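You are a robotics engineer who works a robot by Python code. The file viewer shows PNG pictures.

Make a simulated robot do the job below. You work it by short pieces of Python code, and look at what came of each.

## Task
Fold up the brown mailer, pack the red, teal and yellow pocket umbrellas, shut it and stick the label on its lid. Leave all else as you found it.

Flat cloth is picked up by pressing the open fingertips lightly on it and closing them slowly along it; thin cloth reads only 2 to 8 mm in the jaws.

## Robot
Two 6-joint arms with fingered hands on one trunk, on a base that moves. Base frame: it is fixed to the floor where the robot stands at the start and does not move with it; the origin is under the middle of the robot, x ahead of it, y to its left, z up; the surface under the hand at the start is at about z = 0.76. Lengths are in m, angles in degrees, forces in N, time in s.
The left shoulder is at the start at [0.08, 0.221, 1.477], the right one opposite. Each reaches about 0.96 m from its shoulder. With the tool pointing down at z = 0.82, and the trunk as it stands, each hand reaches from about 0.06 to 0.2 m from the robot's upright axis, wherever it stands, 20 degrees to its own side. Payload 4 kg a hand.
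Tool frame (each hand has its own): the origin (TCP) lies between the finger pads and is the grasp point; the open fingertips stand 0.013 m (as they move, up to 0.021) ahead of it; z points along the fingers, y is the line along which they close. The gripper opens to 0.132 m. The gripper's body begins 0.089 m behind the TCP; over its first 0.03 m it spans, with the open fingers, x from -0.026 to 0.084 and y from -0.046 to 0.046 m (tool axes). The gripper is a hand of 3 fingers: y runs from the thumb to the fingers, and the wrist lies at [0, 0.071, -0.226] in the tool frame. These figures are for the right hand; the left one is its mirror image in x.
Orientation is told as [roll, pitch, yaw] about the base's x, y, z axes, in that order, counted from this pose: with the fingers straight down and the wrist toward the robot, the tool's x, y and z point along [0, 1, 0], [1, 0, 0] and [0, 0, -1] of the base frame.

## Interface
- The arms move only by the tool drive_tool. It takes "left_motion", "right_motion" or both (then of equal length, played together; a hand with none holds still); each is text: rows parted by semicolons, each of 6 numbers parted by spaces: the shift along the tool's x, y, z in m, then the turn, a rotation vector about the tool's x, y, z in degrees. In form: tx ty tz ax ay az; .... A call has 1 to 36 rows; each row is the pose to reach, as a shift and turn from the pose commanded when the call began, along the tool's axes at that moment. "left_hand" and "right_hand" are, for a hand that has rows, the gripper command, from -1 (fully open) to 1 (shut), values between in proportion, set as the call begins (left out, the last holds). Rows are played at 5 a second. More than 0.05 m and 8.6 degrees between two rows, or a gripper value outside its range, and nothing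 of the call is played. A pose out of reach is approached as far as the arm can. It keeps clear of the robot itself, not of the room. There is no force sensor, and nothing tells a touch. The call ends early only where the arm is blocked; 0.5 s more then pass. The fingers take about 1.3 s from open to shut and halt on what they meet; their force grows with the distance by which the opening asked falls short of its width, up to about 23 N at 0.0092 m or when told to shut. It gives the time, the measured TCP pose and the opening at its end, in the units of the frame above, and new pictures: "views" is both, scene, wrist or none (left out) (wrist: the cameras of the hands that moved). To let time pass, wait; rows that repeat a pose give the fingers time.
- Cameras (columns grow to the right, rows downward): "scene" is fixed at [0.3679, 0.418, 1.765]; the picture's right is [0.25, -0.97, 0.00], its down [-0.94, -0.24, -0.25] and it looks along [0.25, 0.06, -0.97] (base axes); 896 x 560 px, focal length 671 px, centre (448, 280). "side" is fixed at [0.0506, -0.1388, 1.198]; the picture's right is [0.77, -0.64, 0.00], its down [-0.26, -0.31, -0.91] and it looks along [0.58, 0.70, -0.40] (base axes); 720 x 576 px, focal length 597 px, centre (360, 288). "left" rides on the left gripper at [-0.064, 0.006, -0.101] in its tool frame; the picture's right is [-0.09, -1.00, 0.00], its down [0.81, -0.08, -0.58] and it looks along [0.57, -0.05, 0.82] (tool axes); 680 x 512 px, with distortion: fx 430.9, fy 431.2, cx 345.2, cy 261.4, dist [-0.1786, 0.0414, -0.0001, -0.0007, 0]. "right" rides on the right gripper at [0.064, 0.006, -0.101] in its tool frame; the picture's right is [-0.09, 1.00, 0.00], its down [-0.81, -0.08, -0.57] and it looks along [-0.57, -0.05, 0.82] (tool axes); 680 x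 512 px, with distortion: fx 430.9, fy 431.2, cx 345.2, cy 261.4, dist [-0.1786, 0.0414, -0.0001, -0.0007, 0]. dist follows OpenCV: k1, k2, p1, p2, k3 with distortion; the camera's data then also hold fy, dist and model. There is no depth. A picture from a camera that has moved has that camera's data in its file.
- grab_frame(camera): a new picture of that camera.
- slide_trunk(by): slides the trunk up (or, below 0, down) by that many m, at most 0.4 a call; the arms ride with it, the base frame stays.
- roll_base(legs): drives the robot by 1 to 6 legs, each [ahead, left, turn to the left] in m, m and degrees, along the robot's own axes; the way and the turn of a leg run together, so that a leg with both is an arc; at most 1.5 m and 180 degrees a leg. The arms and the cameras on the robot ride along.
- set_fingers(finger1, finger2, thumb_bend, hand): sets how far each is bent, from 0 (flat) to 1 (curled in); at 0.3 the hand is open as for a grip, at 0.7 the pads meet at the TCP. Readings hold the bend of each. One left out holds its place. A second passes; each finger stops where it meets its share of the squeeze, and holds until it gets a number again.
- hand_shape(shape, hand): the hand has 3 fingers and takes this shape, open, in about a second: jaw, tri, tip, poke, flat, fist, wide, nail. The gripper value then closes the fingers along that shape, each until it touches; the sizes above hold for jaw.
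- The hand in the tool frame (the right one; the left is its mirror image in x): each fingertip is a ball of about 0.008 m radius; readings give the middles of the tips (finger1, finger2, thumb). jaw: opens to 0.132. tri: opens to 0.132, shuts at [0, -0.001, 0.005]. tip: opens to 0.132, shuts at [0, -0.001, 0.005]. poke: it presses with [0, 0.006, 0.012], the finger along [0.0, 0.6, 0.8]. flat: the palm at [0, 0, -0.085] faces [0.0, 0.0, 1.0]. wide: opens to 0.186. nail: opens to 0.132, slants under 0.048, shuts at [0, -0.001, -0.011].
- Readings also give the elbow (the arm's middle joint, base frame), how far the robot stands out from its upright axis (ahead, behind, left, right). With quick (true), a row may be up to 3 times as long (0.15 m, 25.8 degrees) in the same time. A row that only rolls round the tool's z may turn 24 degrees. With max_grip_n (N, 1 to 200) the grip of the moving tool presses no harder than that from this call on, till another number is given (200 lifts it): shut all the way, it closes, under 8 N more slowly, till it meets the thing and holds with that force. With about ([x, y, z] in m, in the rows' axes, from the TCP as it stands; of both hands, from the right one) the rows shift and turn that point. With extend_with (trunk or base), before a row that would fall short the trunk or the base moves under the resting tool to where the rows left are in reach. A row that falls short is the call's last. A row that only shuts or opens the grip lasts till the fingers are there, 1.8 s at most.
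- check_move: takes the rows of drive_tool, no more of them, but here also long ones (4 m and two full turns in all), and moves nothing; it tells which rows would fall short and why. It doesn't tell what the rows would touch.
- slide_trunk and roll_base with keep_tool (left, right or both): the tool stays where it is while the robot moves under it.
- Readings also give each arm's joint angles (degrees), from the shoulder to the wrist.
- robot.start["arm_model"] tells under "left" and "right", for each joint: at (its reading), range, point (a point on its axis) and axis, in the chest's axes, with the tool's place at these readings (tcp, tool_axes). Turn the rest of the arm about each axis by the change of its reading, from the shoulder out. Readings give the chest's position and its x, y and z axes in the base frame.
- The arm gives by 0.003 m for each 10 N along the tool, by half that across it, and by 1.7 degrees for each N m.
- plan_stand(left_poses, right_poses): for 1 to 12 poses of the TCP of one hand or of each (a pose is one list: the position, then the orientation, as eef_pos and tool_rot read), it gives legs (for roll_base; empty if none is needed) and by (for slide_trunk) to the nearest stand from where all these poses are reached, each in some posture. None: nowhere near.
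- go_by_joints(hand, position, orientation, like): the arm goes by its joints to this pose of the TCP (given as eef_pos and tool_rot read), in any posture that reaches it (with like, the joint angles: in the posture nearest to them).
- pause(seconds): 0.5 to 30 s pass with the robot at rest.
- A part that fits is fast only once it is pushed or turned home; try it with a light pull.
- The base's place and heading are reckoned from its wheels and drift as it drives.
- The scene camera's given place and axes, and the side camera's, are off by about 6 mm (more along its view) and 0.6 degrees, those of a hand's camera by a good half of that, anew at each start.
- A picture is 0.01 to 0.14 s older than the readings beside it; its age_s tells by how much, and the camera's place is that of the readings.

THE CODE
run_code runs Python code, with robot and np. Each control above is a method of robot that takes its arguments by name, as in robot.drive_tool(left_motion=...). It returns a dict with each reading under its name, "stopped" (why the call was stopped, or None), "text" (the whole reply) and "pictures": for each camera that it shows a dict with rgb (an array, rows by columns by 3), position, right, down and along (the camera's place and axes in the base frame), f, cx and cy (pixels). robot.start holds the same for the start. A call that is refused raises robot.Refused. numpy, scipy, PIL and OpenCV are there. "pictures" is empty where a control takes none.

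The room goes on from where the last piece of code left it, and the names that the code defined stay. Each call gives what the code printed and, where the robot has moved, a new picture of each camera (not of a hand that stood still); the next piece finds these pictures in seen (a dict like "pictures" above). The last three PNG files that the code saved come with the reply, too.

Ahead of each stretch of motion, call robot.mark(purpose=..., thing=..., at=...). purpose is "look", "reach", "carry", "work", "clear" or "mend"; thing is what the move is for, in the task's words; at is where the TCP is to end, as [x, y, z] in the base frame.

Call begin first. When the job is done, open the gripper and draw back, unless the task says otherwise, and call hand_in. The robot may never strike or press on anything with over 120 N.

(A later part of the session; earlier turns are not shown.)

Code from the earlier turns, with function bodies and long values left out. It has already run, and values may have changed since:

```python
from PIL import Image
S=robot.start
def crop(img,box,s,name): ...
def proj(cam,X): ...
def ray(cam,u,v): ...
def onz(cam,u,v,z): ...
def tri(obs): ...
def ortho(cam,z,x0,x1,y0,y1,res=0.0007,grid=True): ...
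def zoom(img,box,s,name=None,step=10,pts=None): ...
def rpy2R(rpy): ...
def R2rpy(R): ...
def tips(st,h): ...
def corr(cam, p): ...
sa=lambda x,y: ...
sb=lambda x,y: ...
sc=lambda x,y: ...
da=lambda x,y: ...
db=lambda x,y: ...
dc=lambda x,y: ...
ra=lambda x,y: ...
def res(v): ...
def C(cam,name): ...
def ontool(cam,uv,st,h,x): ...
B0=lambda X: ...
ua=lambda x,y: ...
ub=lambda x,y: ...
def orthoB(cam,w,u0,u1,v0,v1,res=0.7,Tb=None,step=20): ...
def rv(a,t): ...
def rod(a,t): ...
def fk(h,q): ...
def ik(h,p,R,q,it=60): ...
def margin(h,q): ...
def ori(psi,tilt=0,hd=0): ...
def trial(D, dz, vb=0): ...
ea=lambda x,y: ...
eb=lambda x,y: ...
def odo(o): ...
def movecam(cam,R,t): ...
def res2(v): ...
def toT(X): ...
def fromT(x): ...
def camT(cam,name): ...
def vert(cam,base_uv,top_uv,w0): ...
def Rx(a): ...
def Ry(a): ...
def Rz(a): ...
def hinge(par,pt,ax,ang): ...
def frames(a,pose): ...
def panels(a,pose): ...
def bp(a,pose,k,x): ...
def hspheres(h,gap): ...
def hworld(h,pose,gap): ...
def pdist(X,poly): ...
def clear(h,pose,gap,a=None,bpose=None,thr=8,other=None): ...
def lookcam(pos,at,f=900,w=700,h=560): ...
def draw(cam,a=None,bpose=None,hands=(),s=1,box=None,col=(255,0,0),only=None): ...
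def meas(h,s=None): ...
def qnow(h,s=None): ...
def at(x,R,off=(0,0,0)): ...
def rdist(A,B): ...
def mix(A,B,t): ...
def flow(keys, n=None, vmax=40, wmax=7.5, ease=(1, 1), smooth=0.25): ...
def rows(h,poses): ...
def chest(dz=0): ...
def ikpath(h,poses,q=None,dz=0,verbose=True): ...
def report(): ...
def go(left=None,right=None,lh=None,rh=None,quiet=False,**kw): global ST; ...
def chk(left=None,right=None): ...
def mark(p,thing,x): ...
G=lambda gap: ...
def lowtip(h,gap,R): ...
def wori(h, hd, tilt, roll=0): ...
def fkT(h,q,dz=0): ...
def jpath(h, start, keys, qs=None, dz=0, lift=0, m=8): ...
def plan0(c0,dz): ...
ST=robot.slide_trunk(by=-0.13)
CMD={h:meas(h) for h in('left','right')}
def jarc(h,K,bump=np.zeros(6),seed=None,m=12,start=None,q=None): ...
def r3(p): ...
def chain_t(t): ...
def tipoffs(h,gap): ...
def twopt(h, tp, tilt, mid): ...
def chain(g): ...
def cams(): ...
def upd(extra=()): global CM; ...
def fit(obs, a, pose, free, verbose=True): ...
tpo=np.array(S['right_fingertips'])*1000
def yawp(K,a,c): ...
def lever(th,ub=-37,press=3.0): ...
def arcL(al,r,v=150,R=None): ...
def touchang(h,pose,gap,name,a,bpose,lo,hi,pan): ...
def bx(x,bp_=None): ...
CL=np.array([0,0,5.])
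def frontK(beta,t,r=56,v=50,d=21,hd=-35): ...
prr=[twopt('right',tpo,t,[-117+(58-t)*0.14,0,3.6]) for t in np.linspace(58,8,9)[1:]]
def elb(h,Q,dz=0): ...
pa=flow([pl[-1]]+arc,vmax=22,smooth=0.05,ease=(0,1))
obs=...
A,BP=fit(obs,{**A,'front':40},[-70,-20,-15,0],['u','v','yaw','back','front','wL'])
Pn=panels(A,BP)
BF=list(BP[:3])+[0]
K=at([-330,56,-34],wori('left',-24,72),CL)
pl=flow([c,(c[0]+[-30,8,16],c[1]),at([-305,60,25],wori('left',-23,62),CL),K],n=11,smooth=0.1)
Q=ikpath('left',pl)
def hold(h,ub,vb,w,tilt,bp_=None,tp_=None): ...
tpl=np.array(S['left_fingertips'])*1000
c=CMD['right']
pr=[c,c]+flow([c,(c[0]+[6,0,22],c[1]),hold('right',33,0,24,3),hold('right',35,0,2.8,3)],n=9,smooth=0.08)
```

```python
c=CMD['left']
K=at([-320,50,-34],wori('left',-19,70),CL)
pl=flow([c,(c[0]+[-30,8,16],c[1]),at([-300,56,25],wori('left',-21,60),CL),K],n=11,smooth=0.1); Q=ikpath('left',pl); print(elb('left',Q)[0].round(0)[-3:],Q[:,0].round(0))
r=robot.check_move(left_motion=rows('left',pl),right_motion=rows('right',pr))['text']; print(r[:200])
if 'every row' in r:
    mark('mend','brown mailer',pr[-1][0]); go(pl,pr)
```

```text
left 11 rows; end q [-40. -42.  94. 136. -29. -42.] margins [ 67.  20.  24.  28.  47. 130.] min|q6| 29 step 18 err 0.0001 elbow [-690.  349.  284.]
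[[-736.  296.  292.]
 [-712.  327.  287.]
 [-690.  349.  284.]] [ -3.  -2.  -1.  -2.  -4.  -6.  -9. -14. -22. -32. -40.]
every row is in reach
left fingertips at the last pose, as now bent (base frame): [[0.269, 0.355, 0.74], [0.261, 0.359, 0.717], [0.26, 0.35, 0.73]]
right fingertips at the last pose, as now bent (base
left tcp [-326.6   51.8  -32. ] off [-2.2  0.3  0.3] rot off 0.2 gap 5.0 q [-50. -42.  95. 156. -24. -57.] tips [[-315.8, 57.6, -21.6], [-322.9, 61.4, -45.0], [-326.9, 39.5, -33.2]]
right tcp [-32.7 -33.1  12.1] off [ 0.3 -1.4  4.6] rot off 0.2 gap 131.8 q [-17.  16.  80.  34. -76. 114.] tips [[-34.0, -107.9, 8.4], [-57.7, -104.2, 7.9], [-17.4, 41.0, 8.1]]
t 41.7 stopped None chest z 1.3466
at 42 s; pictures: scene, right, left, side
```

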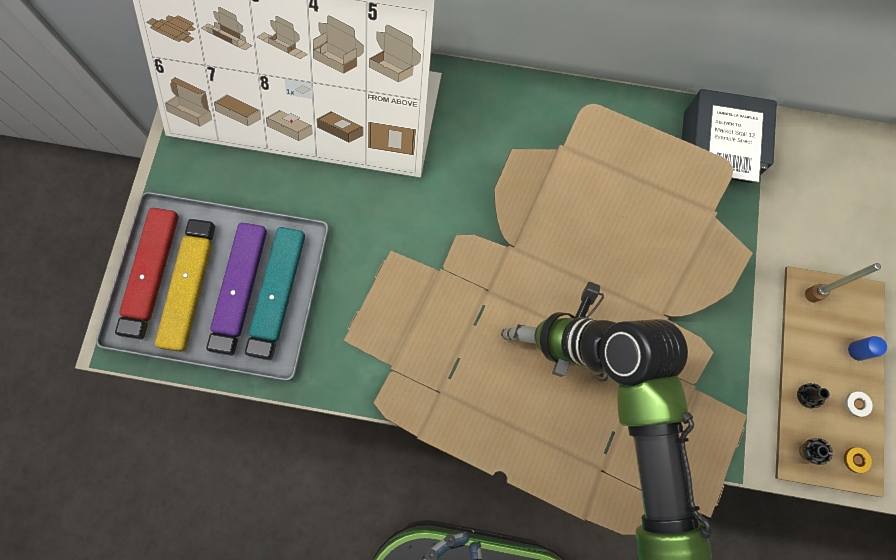

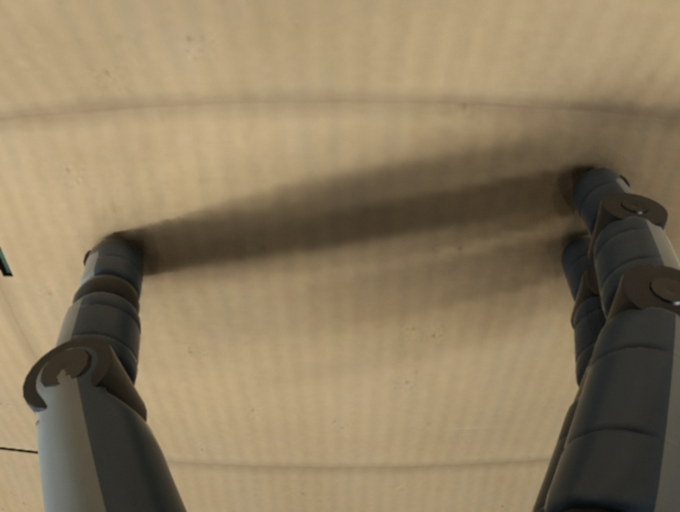

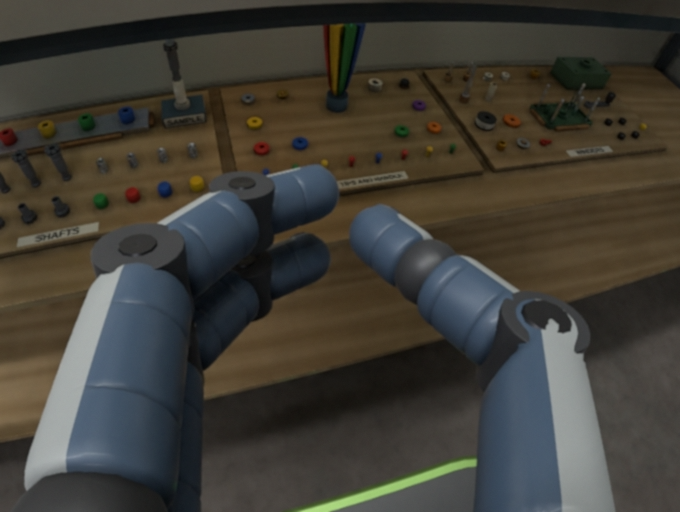

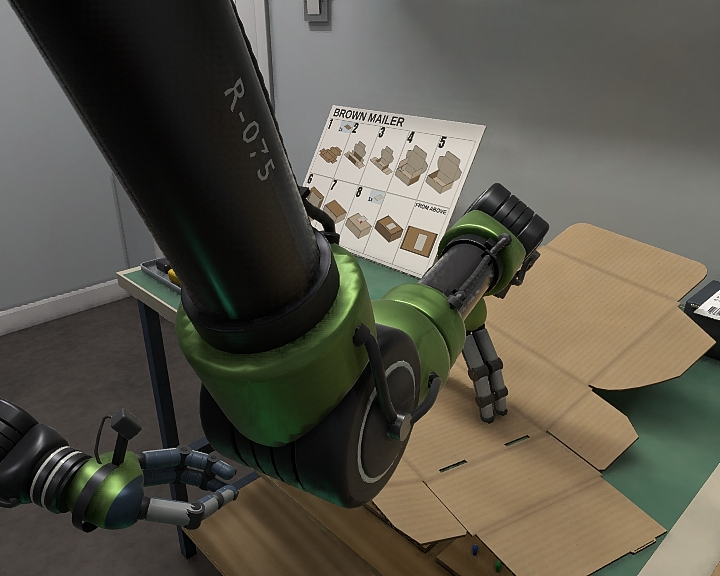

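```python
upd()
obs=[('scene','base',(45,125),(480.3,315)),('scene','base',(-45,125),(454.5,368.5)),('side','base',(45,-125),(517,440.5)),('side','base',(-45,-125),(453,466.3)),('scene','iR',(79,-293),(745.5,415)),('scene','iL',(79,293),(391.5,252)),('scene','iL',(-79,293),(344.5,341)),
('scene','eFL',(-145,208),(374,404)),('scene','front',(-153,0),(501,471.5)),('side','eFR',(-145,-208),(424,543))]
A,BP=fit(obs,{**A,'front':15},BP,['u','v','yaw','front'])
B1=[-139,0,0,0]
pr=flow([CMD['right'],hold('right',35-5,0,2.6,3,[B1[0],B1[1],1.0])],n=11); ikpath('right',pr)
print(clear('left',meas('left'),4,A,B1,thr=25))
mark('mend','brown mailer',pr[-1][0]); go(right=pr)
```

```text
{'u': np.float64(-72.2), 'v': np.float64(-21.8), 'yaw': np.float64(-15.5), 'front': np.float64(17.0)} res [1.  0.3 0.8 0.9 1.7 1.4 0.8 0.7 2.2 2. ]
right 11 rows; end q [-23.  11.  86.  37. -84. 106.] margins [ 84.  77.  61. 127.  31.  59.] min|q6| 76 step 1 err 0.0001 elbow [-427. -197.  225.]

left tcp [-326.7   51.7  -31.9] off [-2.3  0.2  0.4] rot off 0.2 gap 5.0 q [-49. -42.  95. 153. -24. -55.] tips [[-315.9, 57.5, -21.5], [-323.0, 61.3, -44.9], [-327.1, 39.4, -33.1]]
right tcp [-99.8  -1.1  12.6] off [ 3.  -1.9  5.3] rot off 0.3 gap 131.8 q [-22.  11.  88.  37. -85. 106.] tips [[-80.4, -73.3, 8.9], [-104.5, -76.2, 7.0], [-105.8, 73.3, 8.1]]
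t 44.7 stopped None chest z 1.3483
at 45 s; pictures: scene, right, side
```

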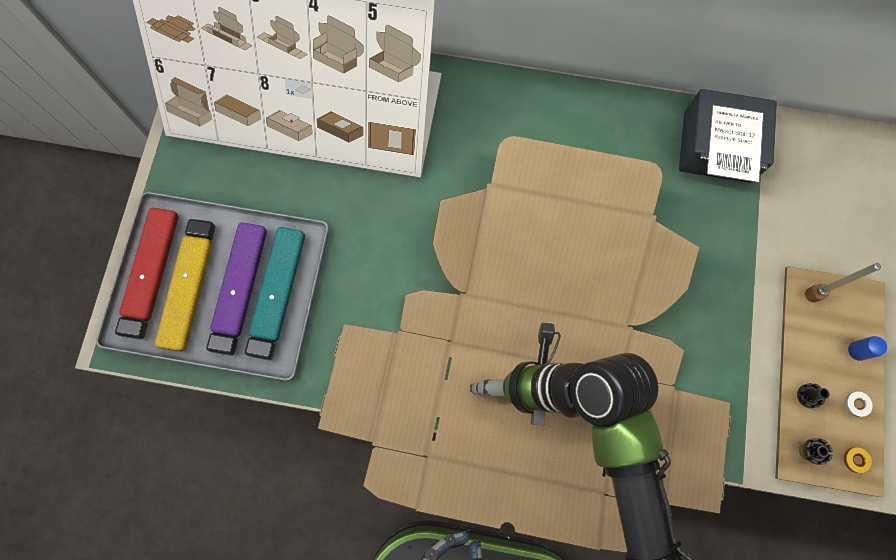

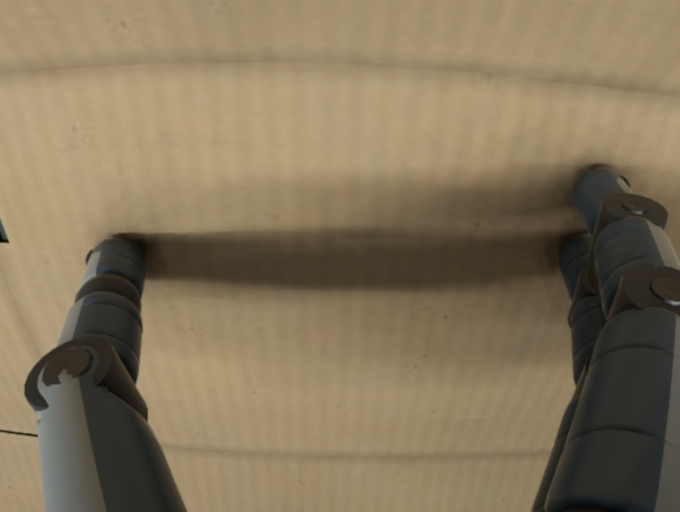

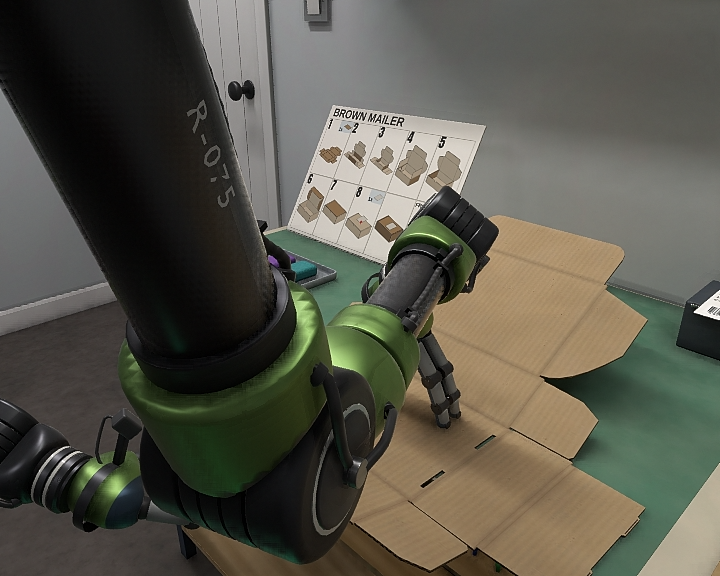

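```python
upd()
obs=[('scene','base',(45,125),(448.3,368.3)),('scene','base',(-45,125),(436.3,428.7)),('side','base',(45,-125),(484.5,442.5)),('side','base',(-45,-125),(433,479)),('scene','iR',(79,-293),(730.5,402.5)),('scene','iL',(79,293),(343,324.5)),('scene','iL',(-79,293),(319,428)),
('scene','eFL',(-145,208),(363,486)),('scene','front',(-153,0),(507.5,522.5))]
A,BP=fit(obs,A,B1,['u','v','yaw','front']); BF=list(BP[:3])+[0]
arc=[frontK(b,t,r=r,v=v,hd=hd,d=d) for b,t,r,v,d,hd in[(8,72,52,52,24,-19),(20,72,50,54,21,-20),(40,70,50,54,21,-21),(65,66,52,54,21,-22),(90,60,54,56,20,-22),(108,56,54,58,18,-22),(122,53,54,60,15,-22)]]
pa=flow([CMD['left']]+arc,vmax=20,smooth=0.05); Q=ikpath('left',pa); print(elb('left',Q)[0][:,1].round(0),Q[:,0].round(0),Q[:,3].round(0))
for p in pa:
    x=touchang('left',p,4,'front',A,BF,-20,170,['front','eFL']); print(p[0].round(0),x,clear('left',p,4,{**A,'front':max(x or 0,A['front'])},BF,thr=4))
chk(left=pa)
```

```text
{'u': np.float64(-131.9), 'v': np.float64(-3.7), 'yaw': np.float64(-1.7), 'front': np.float64(15.5)} res [0.3 0.7 1.1 0.3 0.8 1.1 1.1 0.4 1. ]
left 11 rows; end q [ -3. -31. 118.  61. -67.  36.] margins [ 76.  24.  28.  42.  48. 136.] min|q6| 34 step 12 err 0.0001 elbow [-683.  214.  246.]
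[319. 283. 255. 235. 223. 218. 216. 217. 216. 215. 214.] [-31. -21. -14.  -8.  -4.  -3.  -3.  -3.  -3.  -3.  -3.] [122. 111. 103.  98.  91.  85.  78.  71.  66.  63.  61.]
[-317.   52.  -30.] None 
[-304.   53.  -25.] -4.0 
[-287.   54.  -19.] 8.0 
[-274.   55.   -8.] 20.0 front/f1:-1
[-272.   56.   10.] 34.0 front/f1:-1 front/f1tip:0
[-267.   56.   28.] 53.0 front/f1tip:0 front/f1:0
[-257.   56.   43.] 69.0 front/f1tip:-1 front/f1:0
[-242.   57.   54.] 85.0 front/f1tip:-1 front/f1:0
[-224.   58.   59.] 101.0 front/f1tip:-1 front/f1:1
[-210.   59.   58.] 113.0 front/f1tip:-1 front/f1:1 front/f2tip:4
[-203.   60.   57.] 120.0 front/f1tip:0 front/f2tip:2 front/f1:2
every row is in reach
left fingertips at the last pose, as now bent (base frame): [[0.395, 0.376, 0.825], [0.382, 0.38, 0.806], [0.381, 0.358, 0.816]]
at 45 s; pictures: scene, side
```

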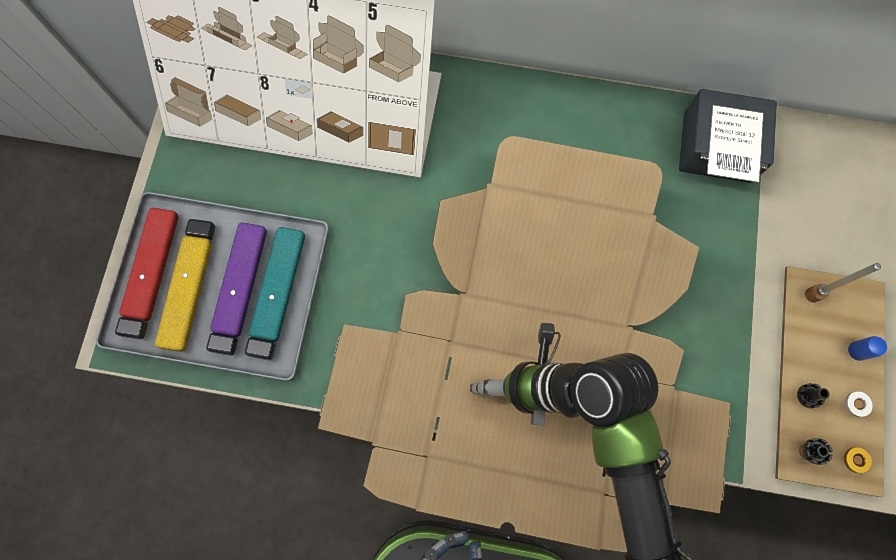

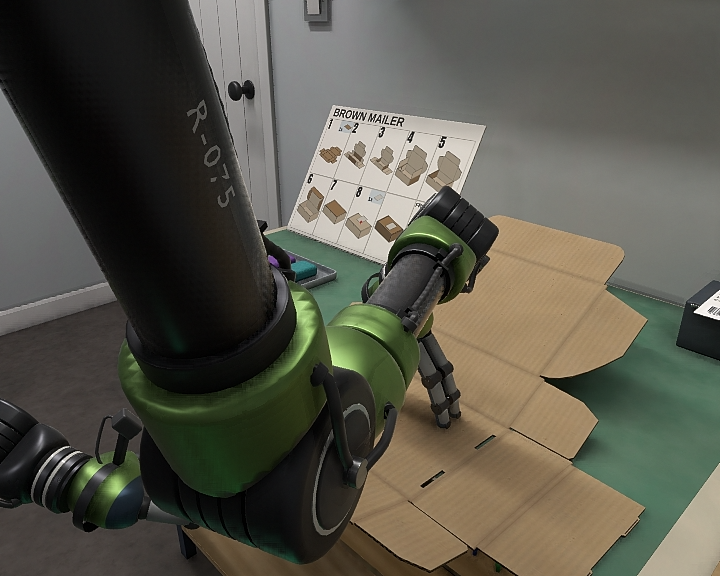

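```python
mark('work','brown mailer front wall',pa[-1][0]); go(left=pa)
```

```text
left tcp [-205.1   59.1   57.6] off [-2.3 -0.8  0.9] rot off 0.2 gap 4.4 q [ -4. -32. 119.  61. -66.  36.] tips [[-191.0, 63.4, 64.6], [-204.5, 70.0, 45.1], [-206.6, 47.1, 55.3]]
right tcp [-100.6   -0.4   12.8] off [ 2.3 -1.3  5.5] rot off 0.4 gap 131.3 q [-22.  10.  88.  37. -85. 106.] tips [[-80.7, -72.5, 9.1], [-104.5, -74.0, 7.9], [-108.4, 76.1, 8.3]]
t 47.6 stopped None chest z 1.3483
at 48 s; pictures: scene, left, side
```

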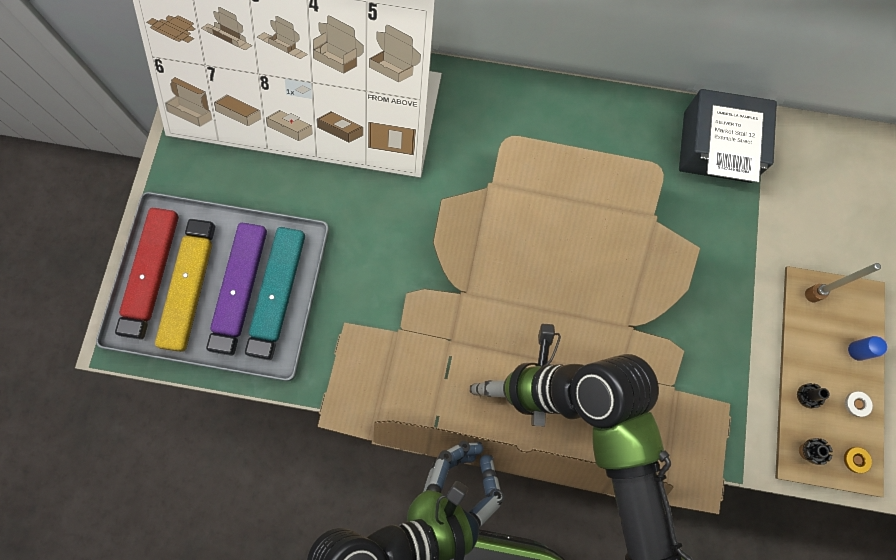

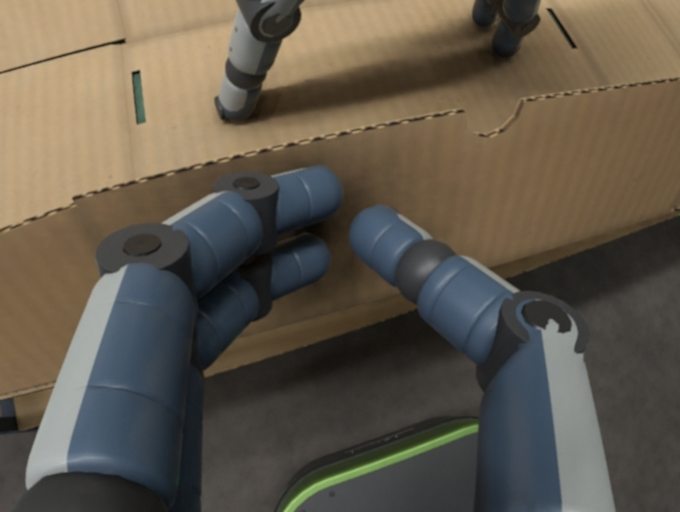

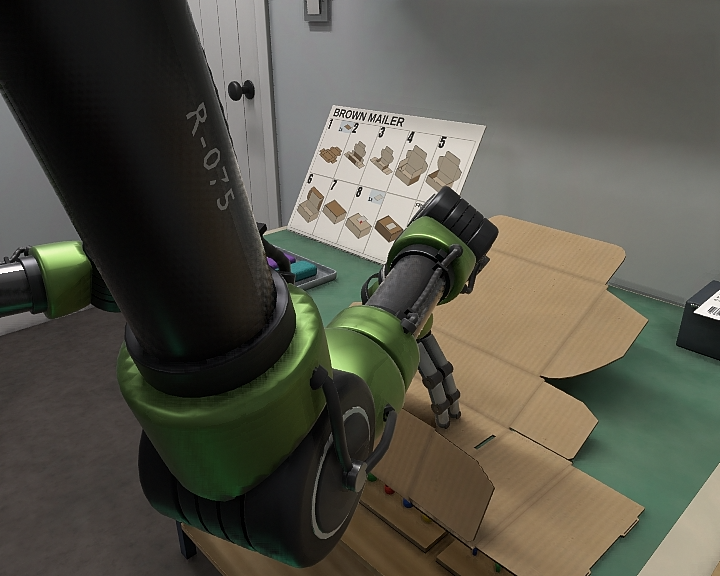

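```python
tpc=np.array(ST['left_fingertips'])*1000
def frontK2(beta,t,r=52,v=72,d=10.5,hd=-22):
    b=np.radians(beta); return at(bx([-85-r*np.cos(b)-d*np.sin(b),v,r*np.sin(b)-d*np.cos(b)]),wori('left',hd,t),tpc[1])
print(clear('left',frontK2(176,44),4,{**A,'front':176},BF,thr=10,other=(meas('right'),132)))
mark('work','brown mailer front wall',frontK2(176,44)[0])
for seg in([(133,50),(145,48)],[(155,47),(163,46)],[(170,45),(176,44)]):
    go(left=[frontK2(*s) for s in seg],quiet=True)
    off=meas('left')[0]-CMD['left'][0]; print(seg[-1],off.round(1),(meas('right')[0]-CMD['right'][0]).round(1))
    if np.linalg.norm(off-[-2,-0.8,1])>4: break
report()
```

```text
base/f2tip:5 base/f2:7 front/f2tip:1 front/f2:4 front/thtip:9 table/f2tip:7 table/f2:10 hand/f1tip:0 hand/f1:1
(145, 48) [-2.7  3.5  1.5] [ 1.4 -1.8  6.6]
left tcp [-180.5   62.    52.1] off [-2.7  3.5  1.5] rot off 0.4 gap 6.3 q [ -4. -26. 118.  56. -70.  44.] tips [[-164.6, 69.7, 57.7], [-182.0, 71.8, 40.4], [-182.1, 50.1, 49.5]]
right tcp [-101.4   -1.    13.9] off [ 1.4 -1.8  6.6] rot off 0.4 gap 130.8 q [-22.  10.  88.  37. -84. 106.] tips [[-81.5, -73.0, 10.3], [-104.7, -76.3, 9.6], [-109.2, 73.4, 9.3]]
t 48.6 stopped None chest z 1.347
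at 49 s; pictures: scene, left, side
```

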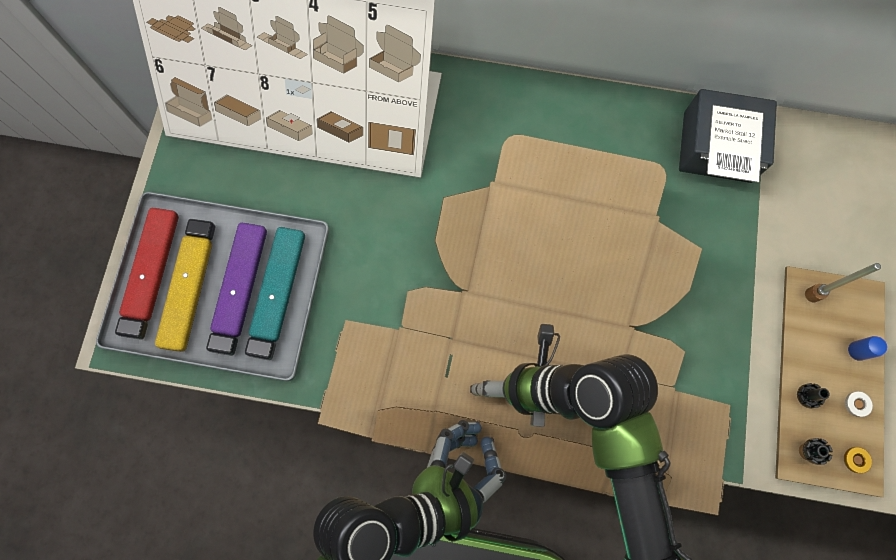

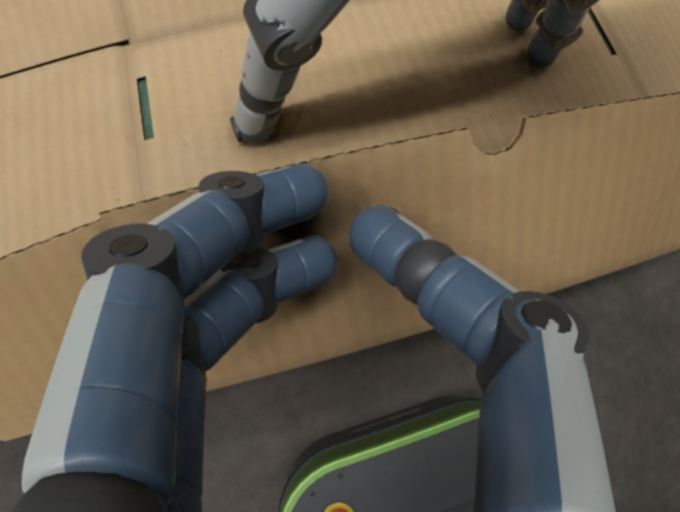

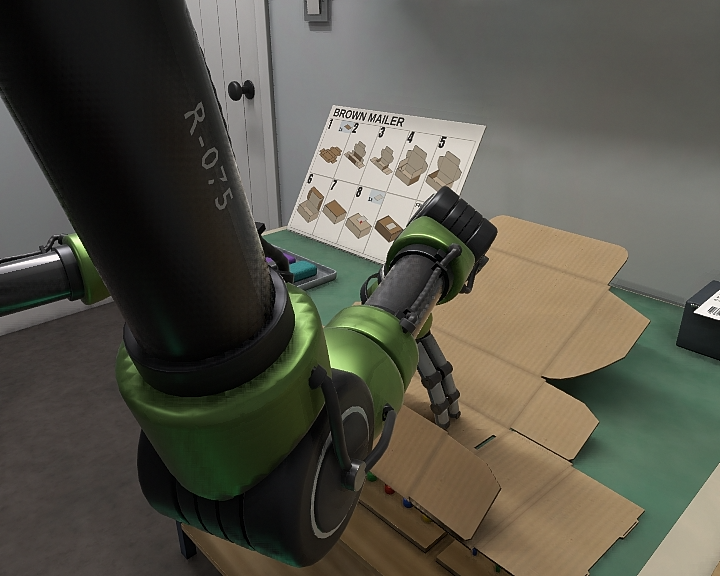

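```python
print(np.array(ST['left_fingertips'])*1000, tpc)
upd(['right'])
obs=[('scene','base',(45,125),(449.6,366)),('side','base',(45,-125),(485,441.5)),('scene','iR',(79,-293),(730,403.5)),('scene','iL',(79,293),(346,320.5)),('scene','iL',(-79,293),(319,424)),('left','base',(45,125),(145,108)),
('scene','eFL',(-145,208),(378.5,410)),('left','front',(-153,0),(492,153)),('side','eFR',(-145,-208),(501,488)),('left','front',(-162.7,128),(100,213))]
A,BP=fit(obs,{**A,'front':135},BP,['u','v','yaw','front','tilt'])
Image.fromarray(draw(CM['left'],A,BP,s=2)).save('a.png'); Image.fromarray(draw(CM['side'],A,BP,s=4,box=(370,330,670,576))).save('b.png'); Image.fromarray(draw(CM['right'],A,BP,s=1.5)).save('c.png')
```

```text
[[-12.   13.1   5.1]
 [ 12.1   8.4   4.1]
 [ -0.1 -11.7   3.9]] [[-12.5   9.3   5. ]
 [ 12.1  10.3   4.8]
 [ -0.1 -11.7   3.9]]
{'u': np.float64(-130.0), 'v': np.float64(-1.4), 'yaw': np.float64(-2.7), 'front': np.float64(138.3), 'tilt': np.float64(-0.2)} res [2.1 0.9 1.8 1.7 2.4 1.3 2.7 2.2 0.8 1.4]
at 49 s; pictures: a.png, b.png, c.png
```

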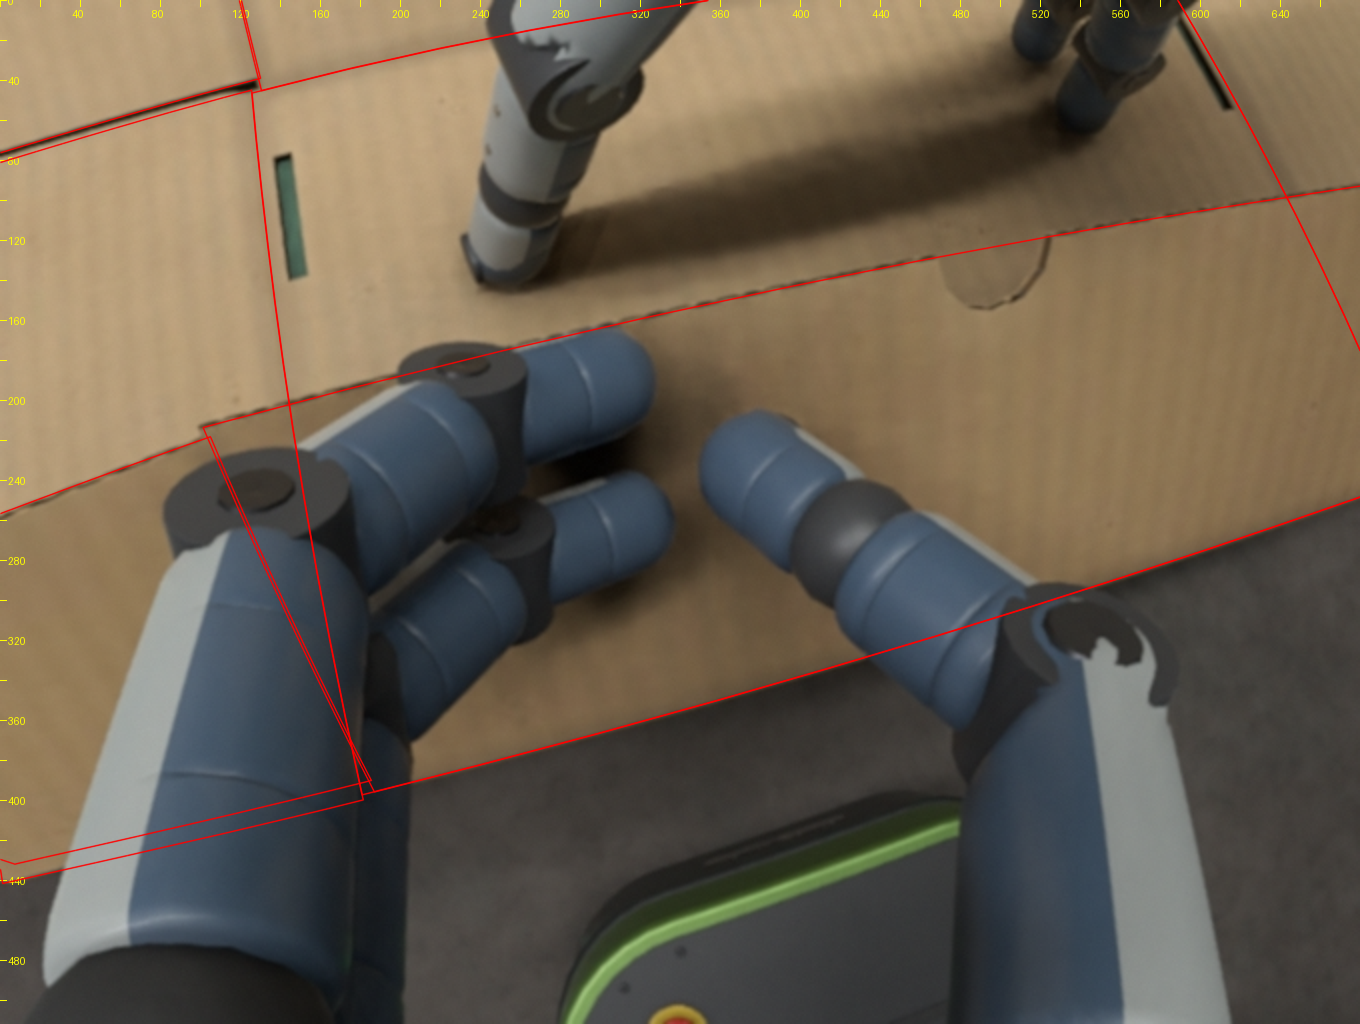

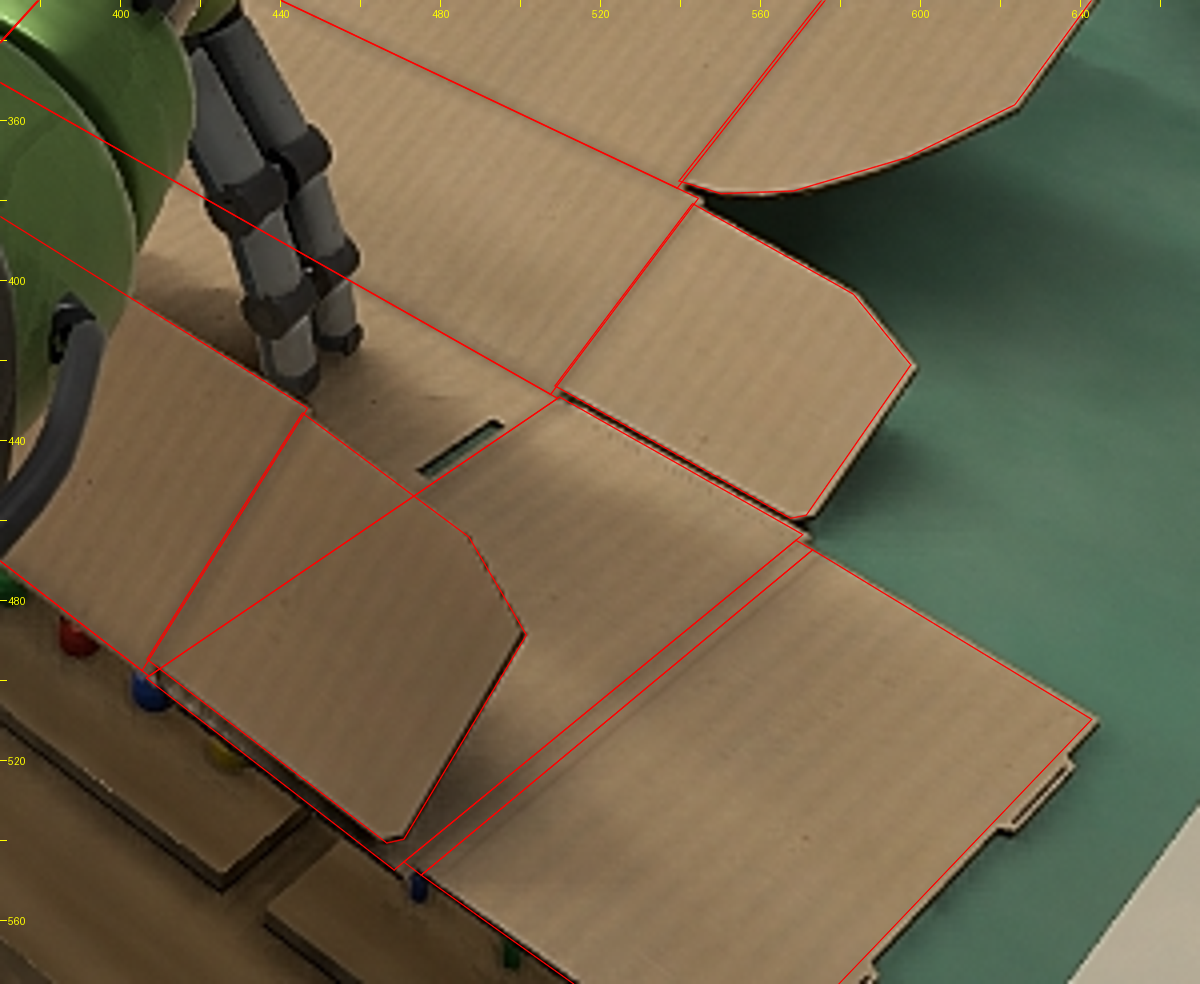

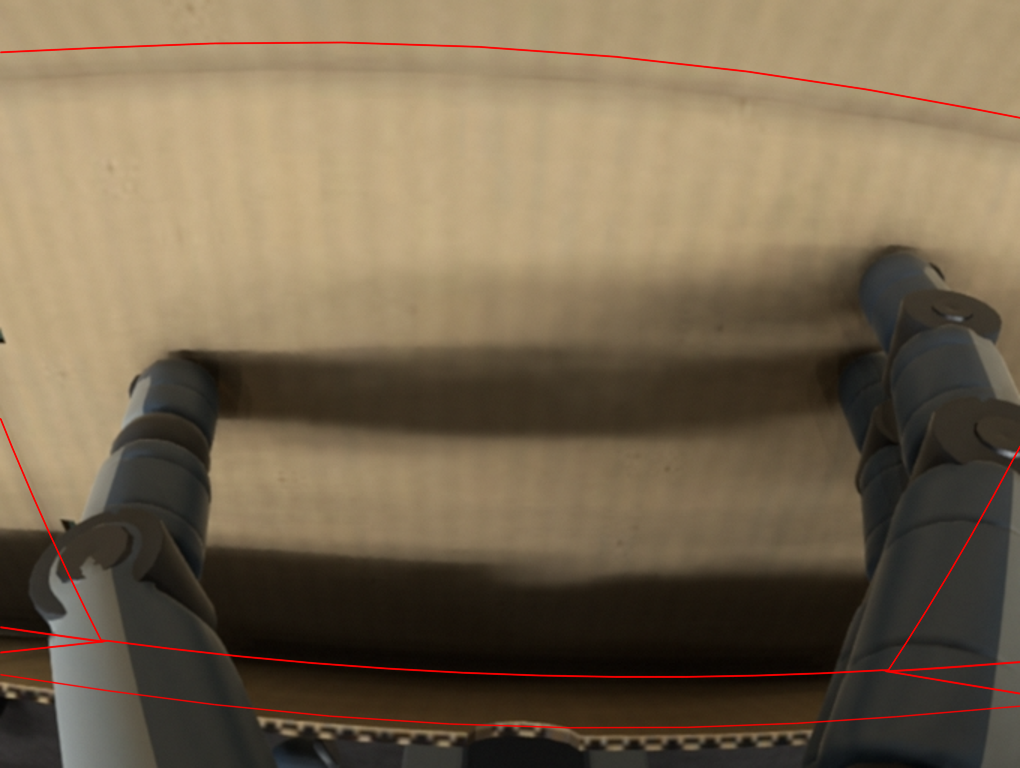

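```python
BF=list(BP[:3])+[0]
K=frontK2(152,47,v=71)
print(K[0]-CMD['left'][0])
go(left=flow([CMD['left'],K],n=2)); print(np.array(ST['left_fingertips'])*1000)
```

```text
[ 7.69485632  1.75947849 -4.82450755]
left tcp [-174.9   63.2   50.5] off [-4.8  2.9  4.7] rot off 0.3 gap 5.5 q [ -4. -25. 117.  55. -71.  46.] tips [[-160.1, 68.4, 56.3], [-177.9, 71.3, 40.0], [-176.5, 51.3, 47.9]]
right tcp [-101.6   -1.3   14. ] off [ 1.3 -2.2  6.7] rot off 0.5 gap 131.8 q [-22.  10.  88.  37. -84. 105.] tips [[-81.8, -73.5, 10.3], [-105.0, -76.7, 9.6], [-109.2, 73.0, 9.5]]
t 49.7 stopped None chest z 1.3468
[[-12.3  10.3   4.7]
 [ 11.7   6.3   3. ]
 [ -0.1 -11.7   3.9]]
at 50 s; pictures: scene, left, side
```

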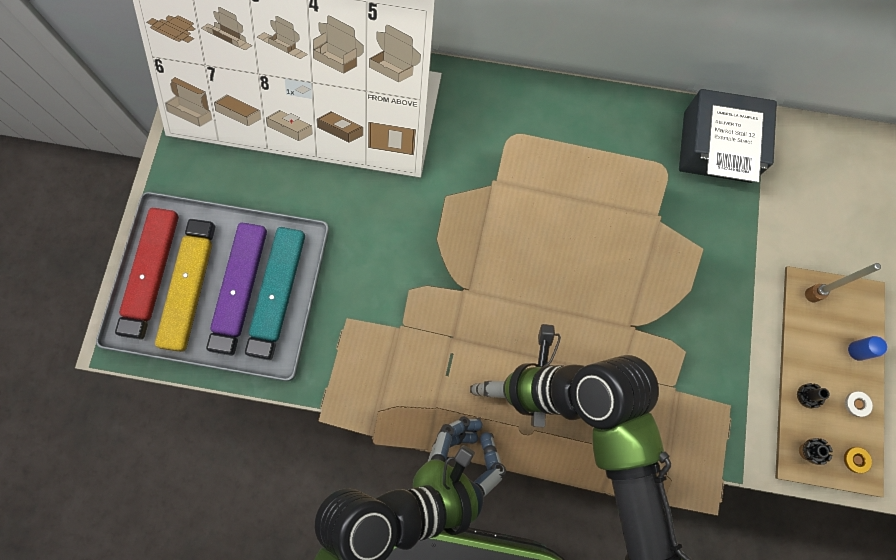

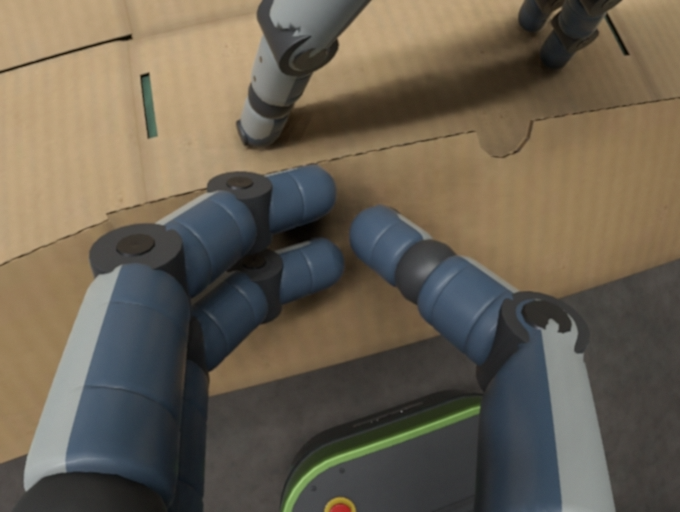

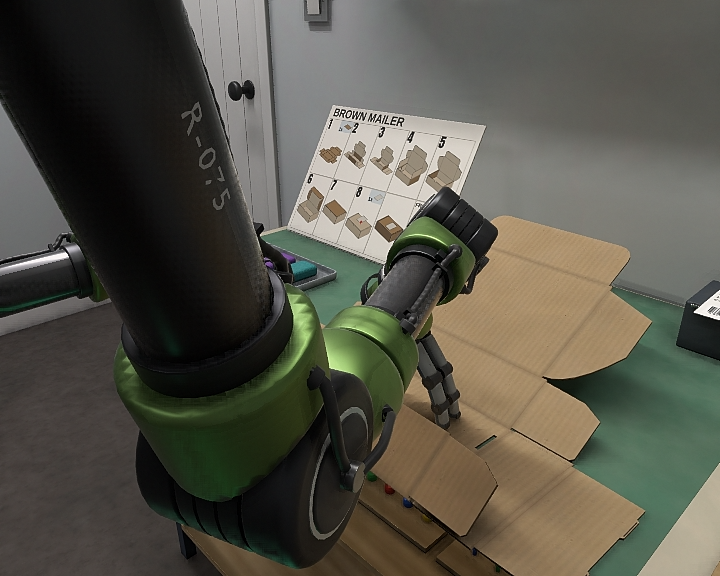

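```python
pl=flow([CMD['left']]+[frontK2(b,t,r=r,v=v,d=d) for b,t,r,v,d in[(130,49,52,72,11),(105,52,54,72,14),(80,54,58,72,18),(62,54,66,72,24)]],vmax=25,smooth=0.05); Q=ikpath('left',pl); print(elb('left',Q)[0][:,1].round(0))
mark('clear','brown mailer front wall',pl[-1][0]); go(left=pl)
```

```text
left 6 rows; end q [ -1. -41. 123.  64. -65.  29.] margins [104.  25.  24. 100.  44. 128.] min|q6| 65 step 5 err 0.0000 elbow [-741.  212.  277.]
[213. 213. 212. 212. 212. 212.]
left tcp [-266.3   65.9   60.4] off [-1.9 -0.4  0.8] rot off 0.3 gap 5.1 q [ -2. -42. 124.  64. -64.  29.] tips [[-252.4, 70.0, 67.5], [-265.0, 75.8, 46.9], [-267.7, 53.8, 58.2]]
right tcp [-101.3   -1.2   13.9] off [ 1.5 -2.   6.6] rot off 0.2 gap 131.3 q [-22.  10.  88.  37. -85. 106.] tips [[-81.3, -73.2, 10.2], [-105.2, -76.4, 8.0], [-109.2, 73.2, 9.3]]
t 51.4 stopped None chest z 1.3471
at 51 s; pictures: scene, left, side
```

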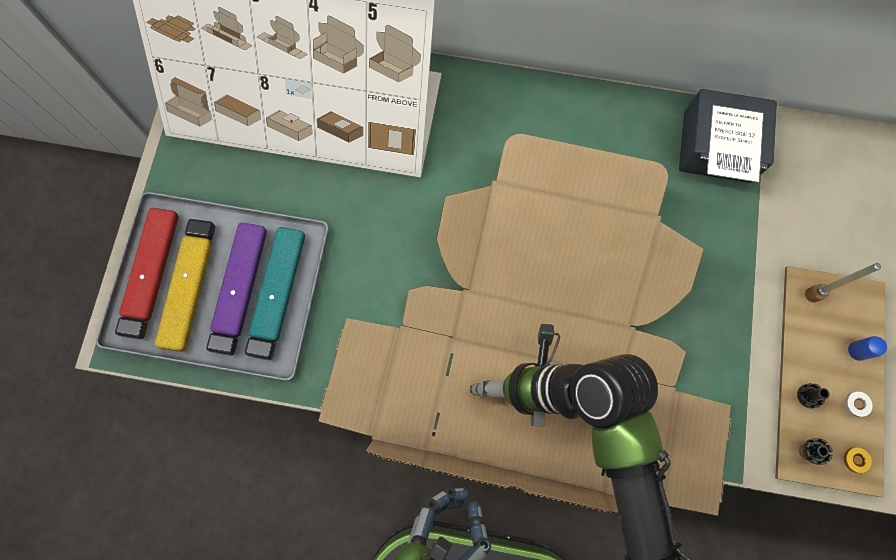

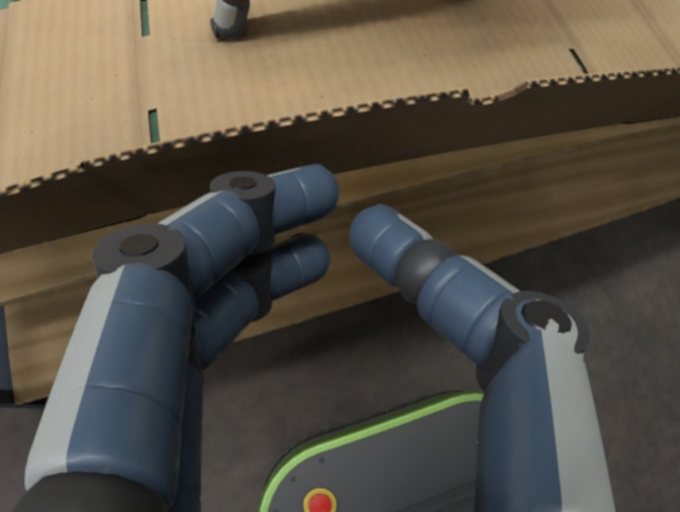

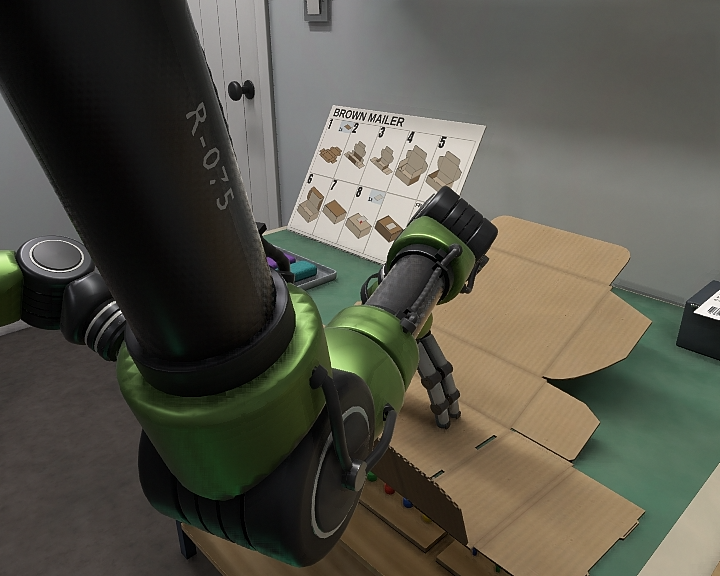

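```python
upd(['right'])
obs=[('scene','base',(45,125),(449.7,363.7)),('scene','base',(-45,125),(436,424)),('side','base',(45,-125),(485.3,441.3)),('scene','iR',(79,-293),(730.5,405)),('scene','iR',(-79,-293),(718.5,513.5)),('scene','iL',(79,293),(346.5,319.5)),('scene','iL',(-79,293),(320,421.5)),
('scene','eFL',(-145,208),(366.5,453)),('side','eFR',(-145,-208),(462,512)),('left','front',(-162.7,128),(82,164)),('left','front',(-162.7,11),(468,92))]
A,BP=fit(obs,{**A,'front':75},BP[:3],['u','v','yaw','front','eFL','eFR']); BF=list(BP[:3])+[0]
Image.fromarray(draw(CM['left'],A,BP,s=2)).save('a.png'); Image.fromarray(draw(CM['side'],A,BP,s=4,box=(370,330,670,576))).save('b.png'); Image.fromarray(draw(CM['scene'],A,BP,s=3,box=(300,280,750,560))).save('c.png')
```

```text
{'u': np.float64(-127.5), 'v': np.float64(-1.8), 'yaw': np.float64(-3.1), 'front': np.float64(73.6), 'eFL': np.float64(-3.9), 'eFR': np.float64(-1.9)} res [1.3 1.5 0.4 1.2 2.4 2.7 2.9 1.9 5.7 2.3 3.1]
at 51 s; pictures: a.png, b.png, c.png
```

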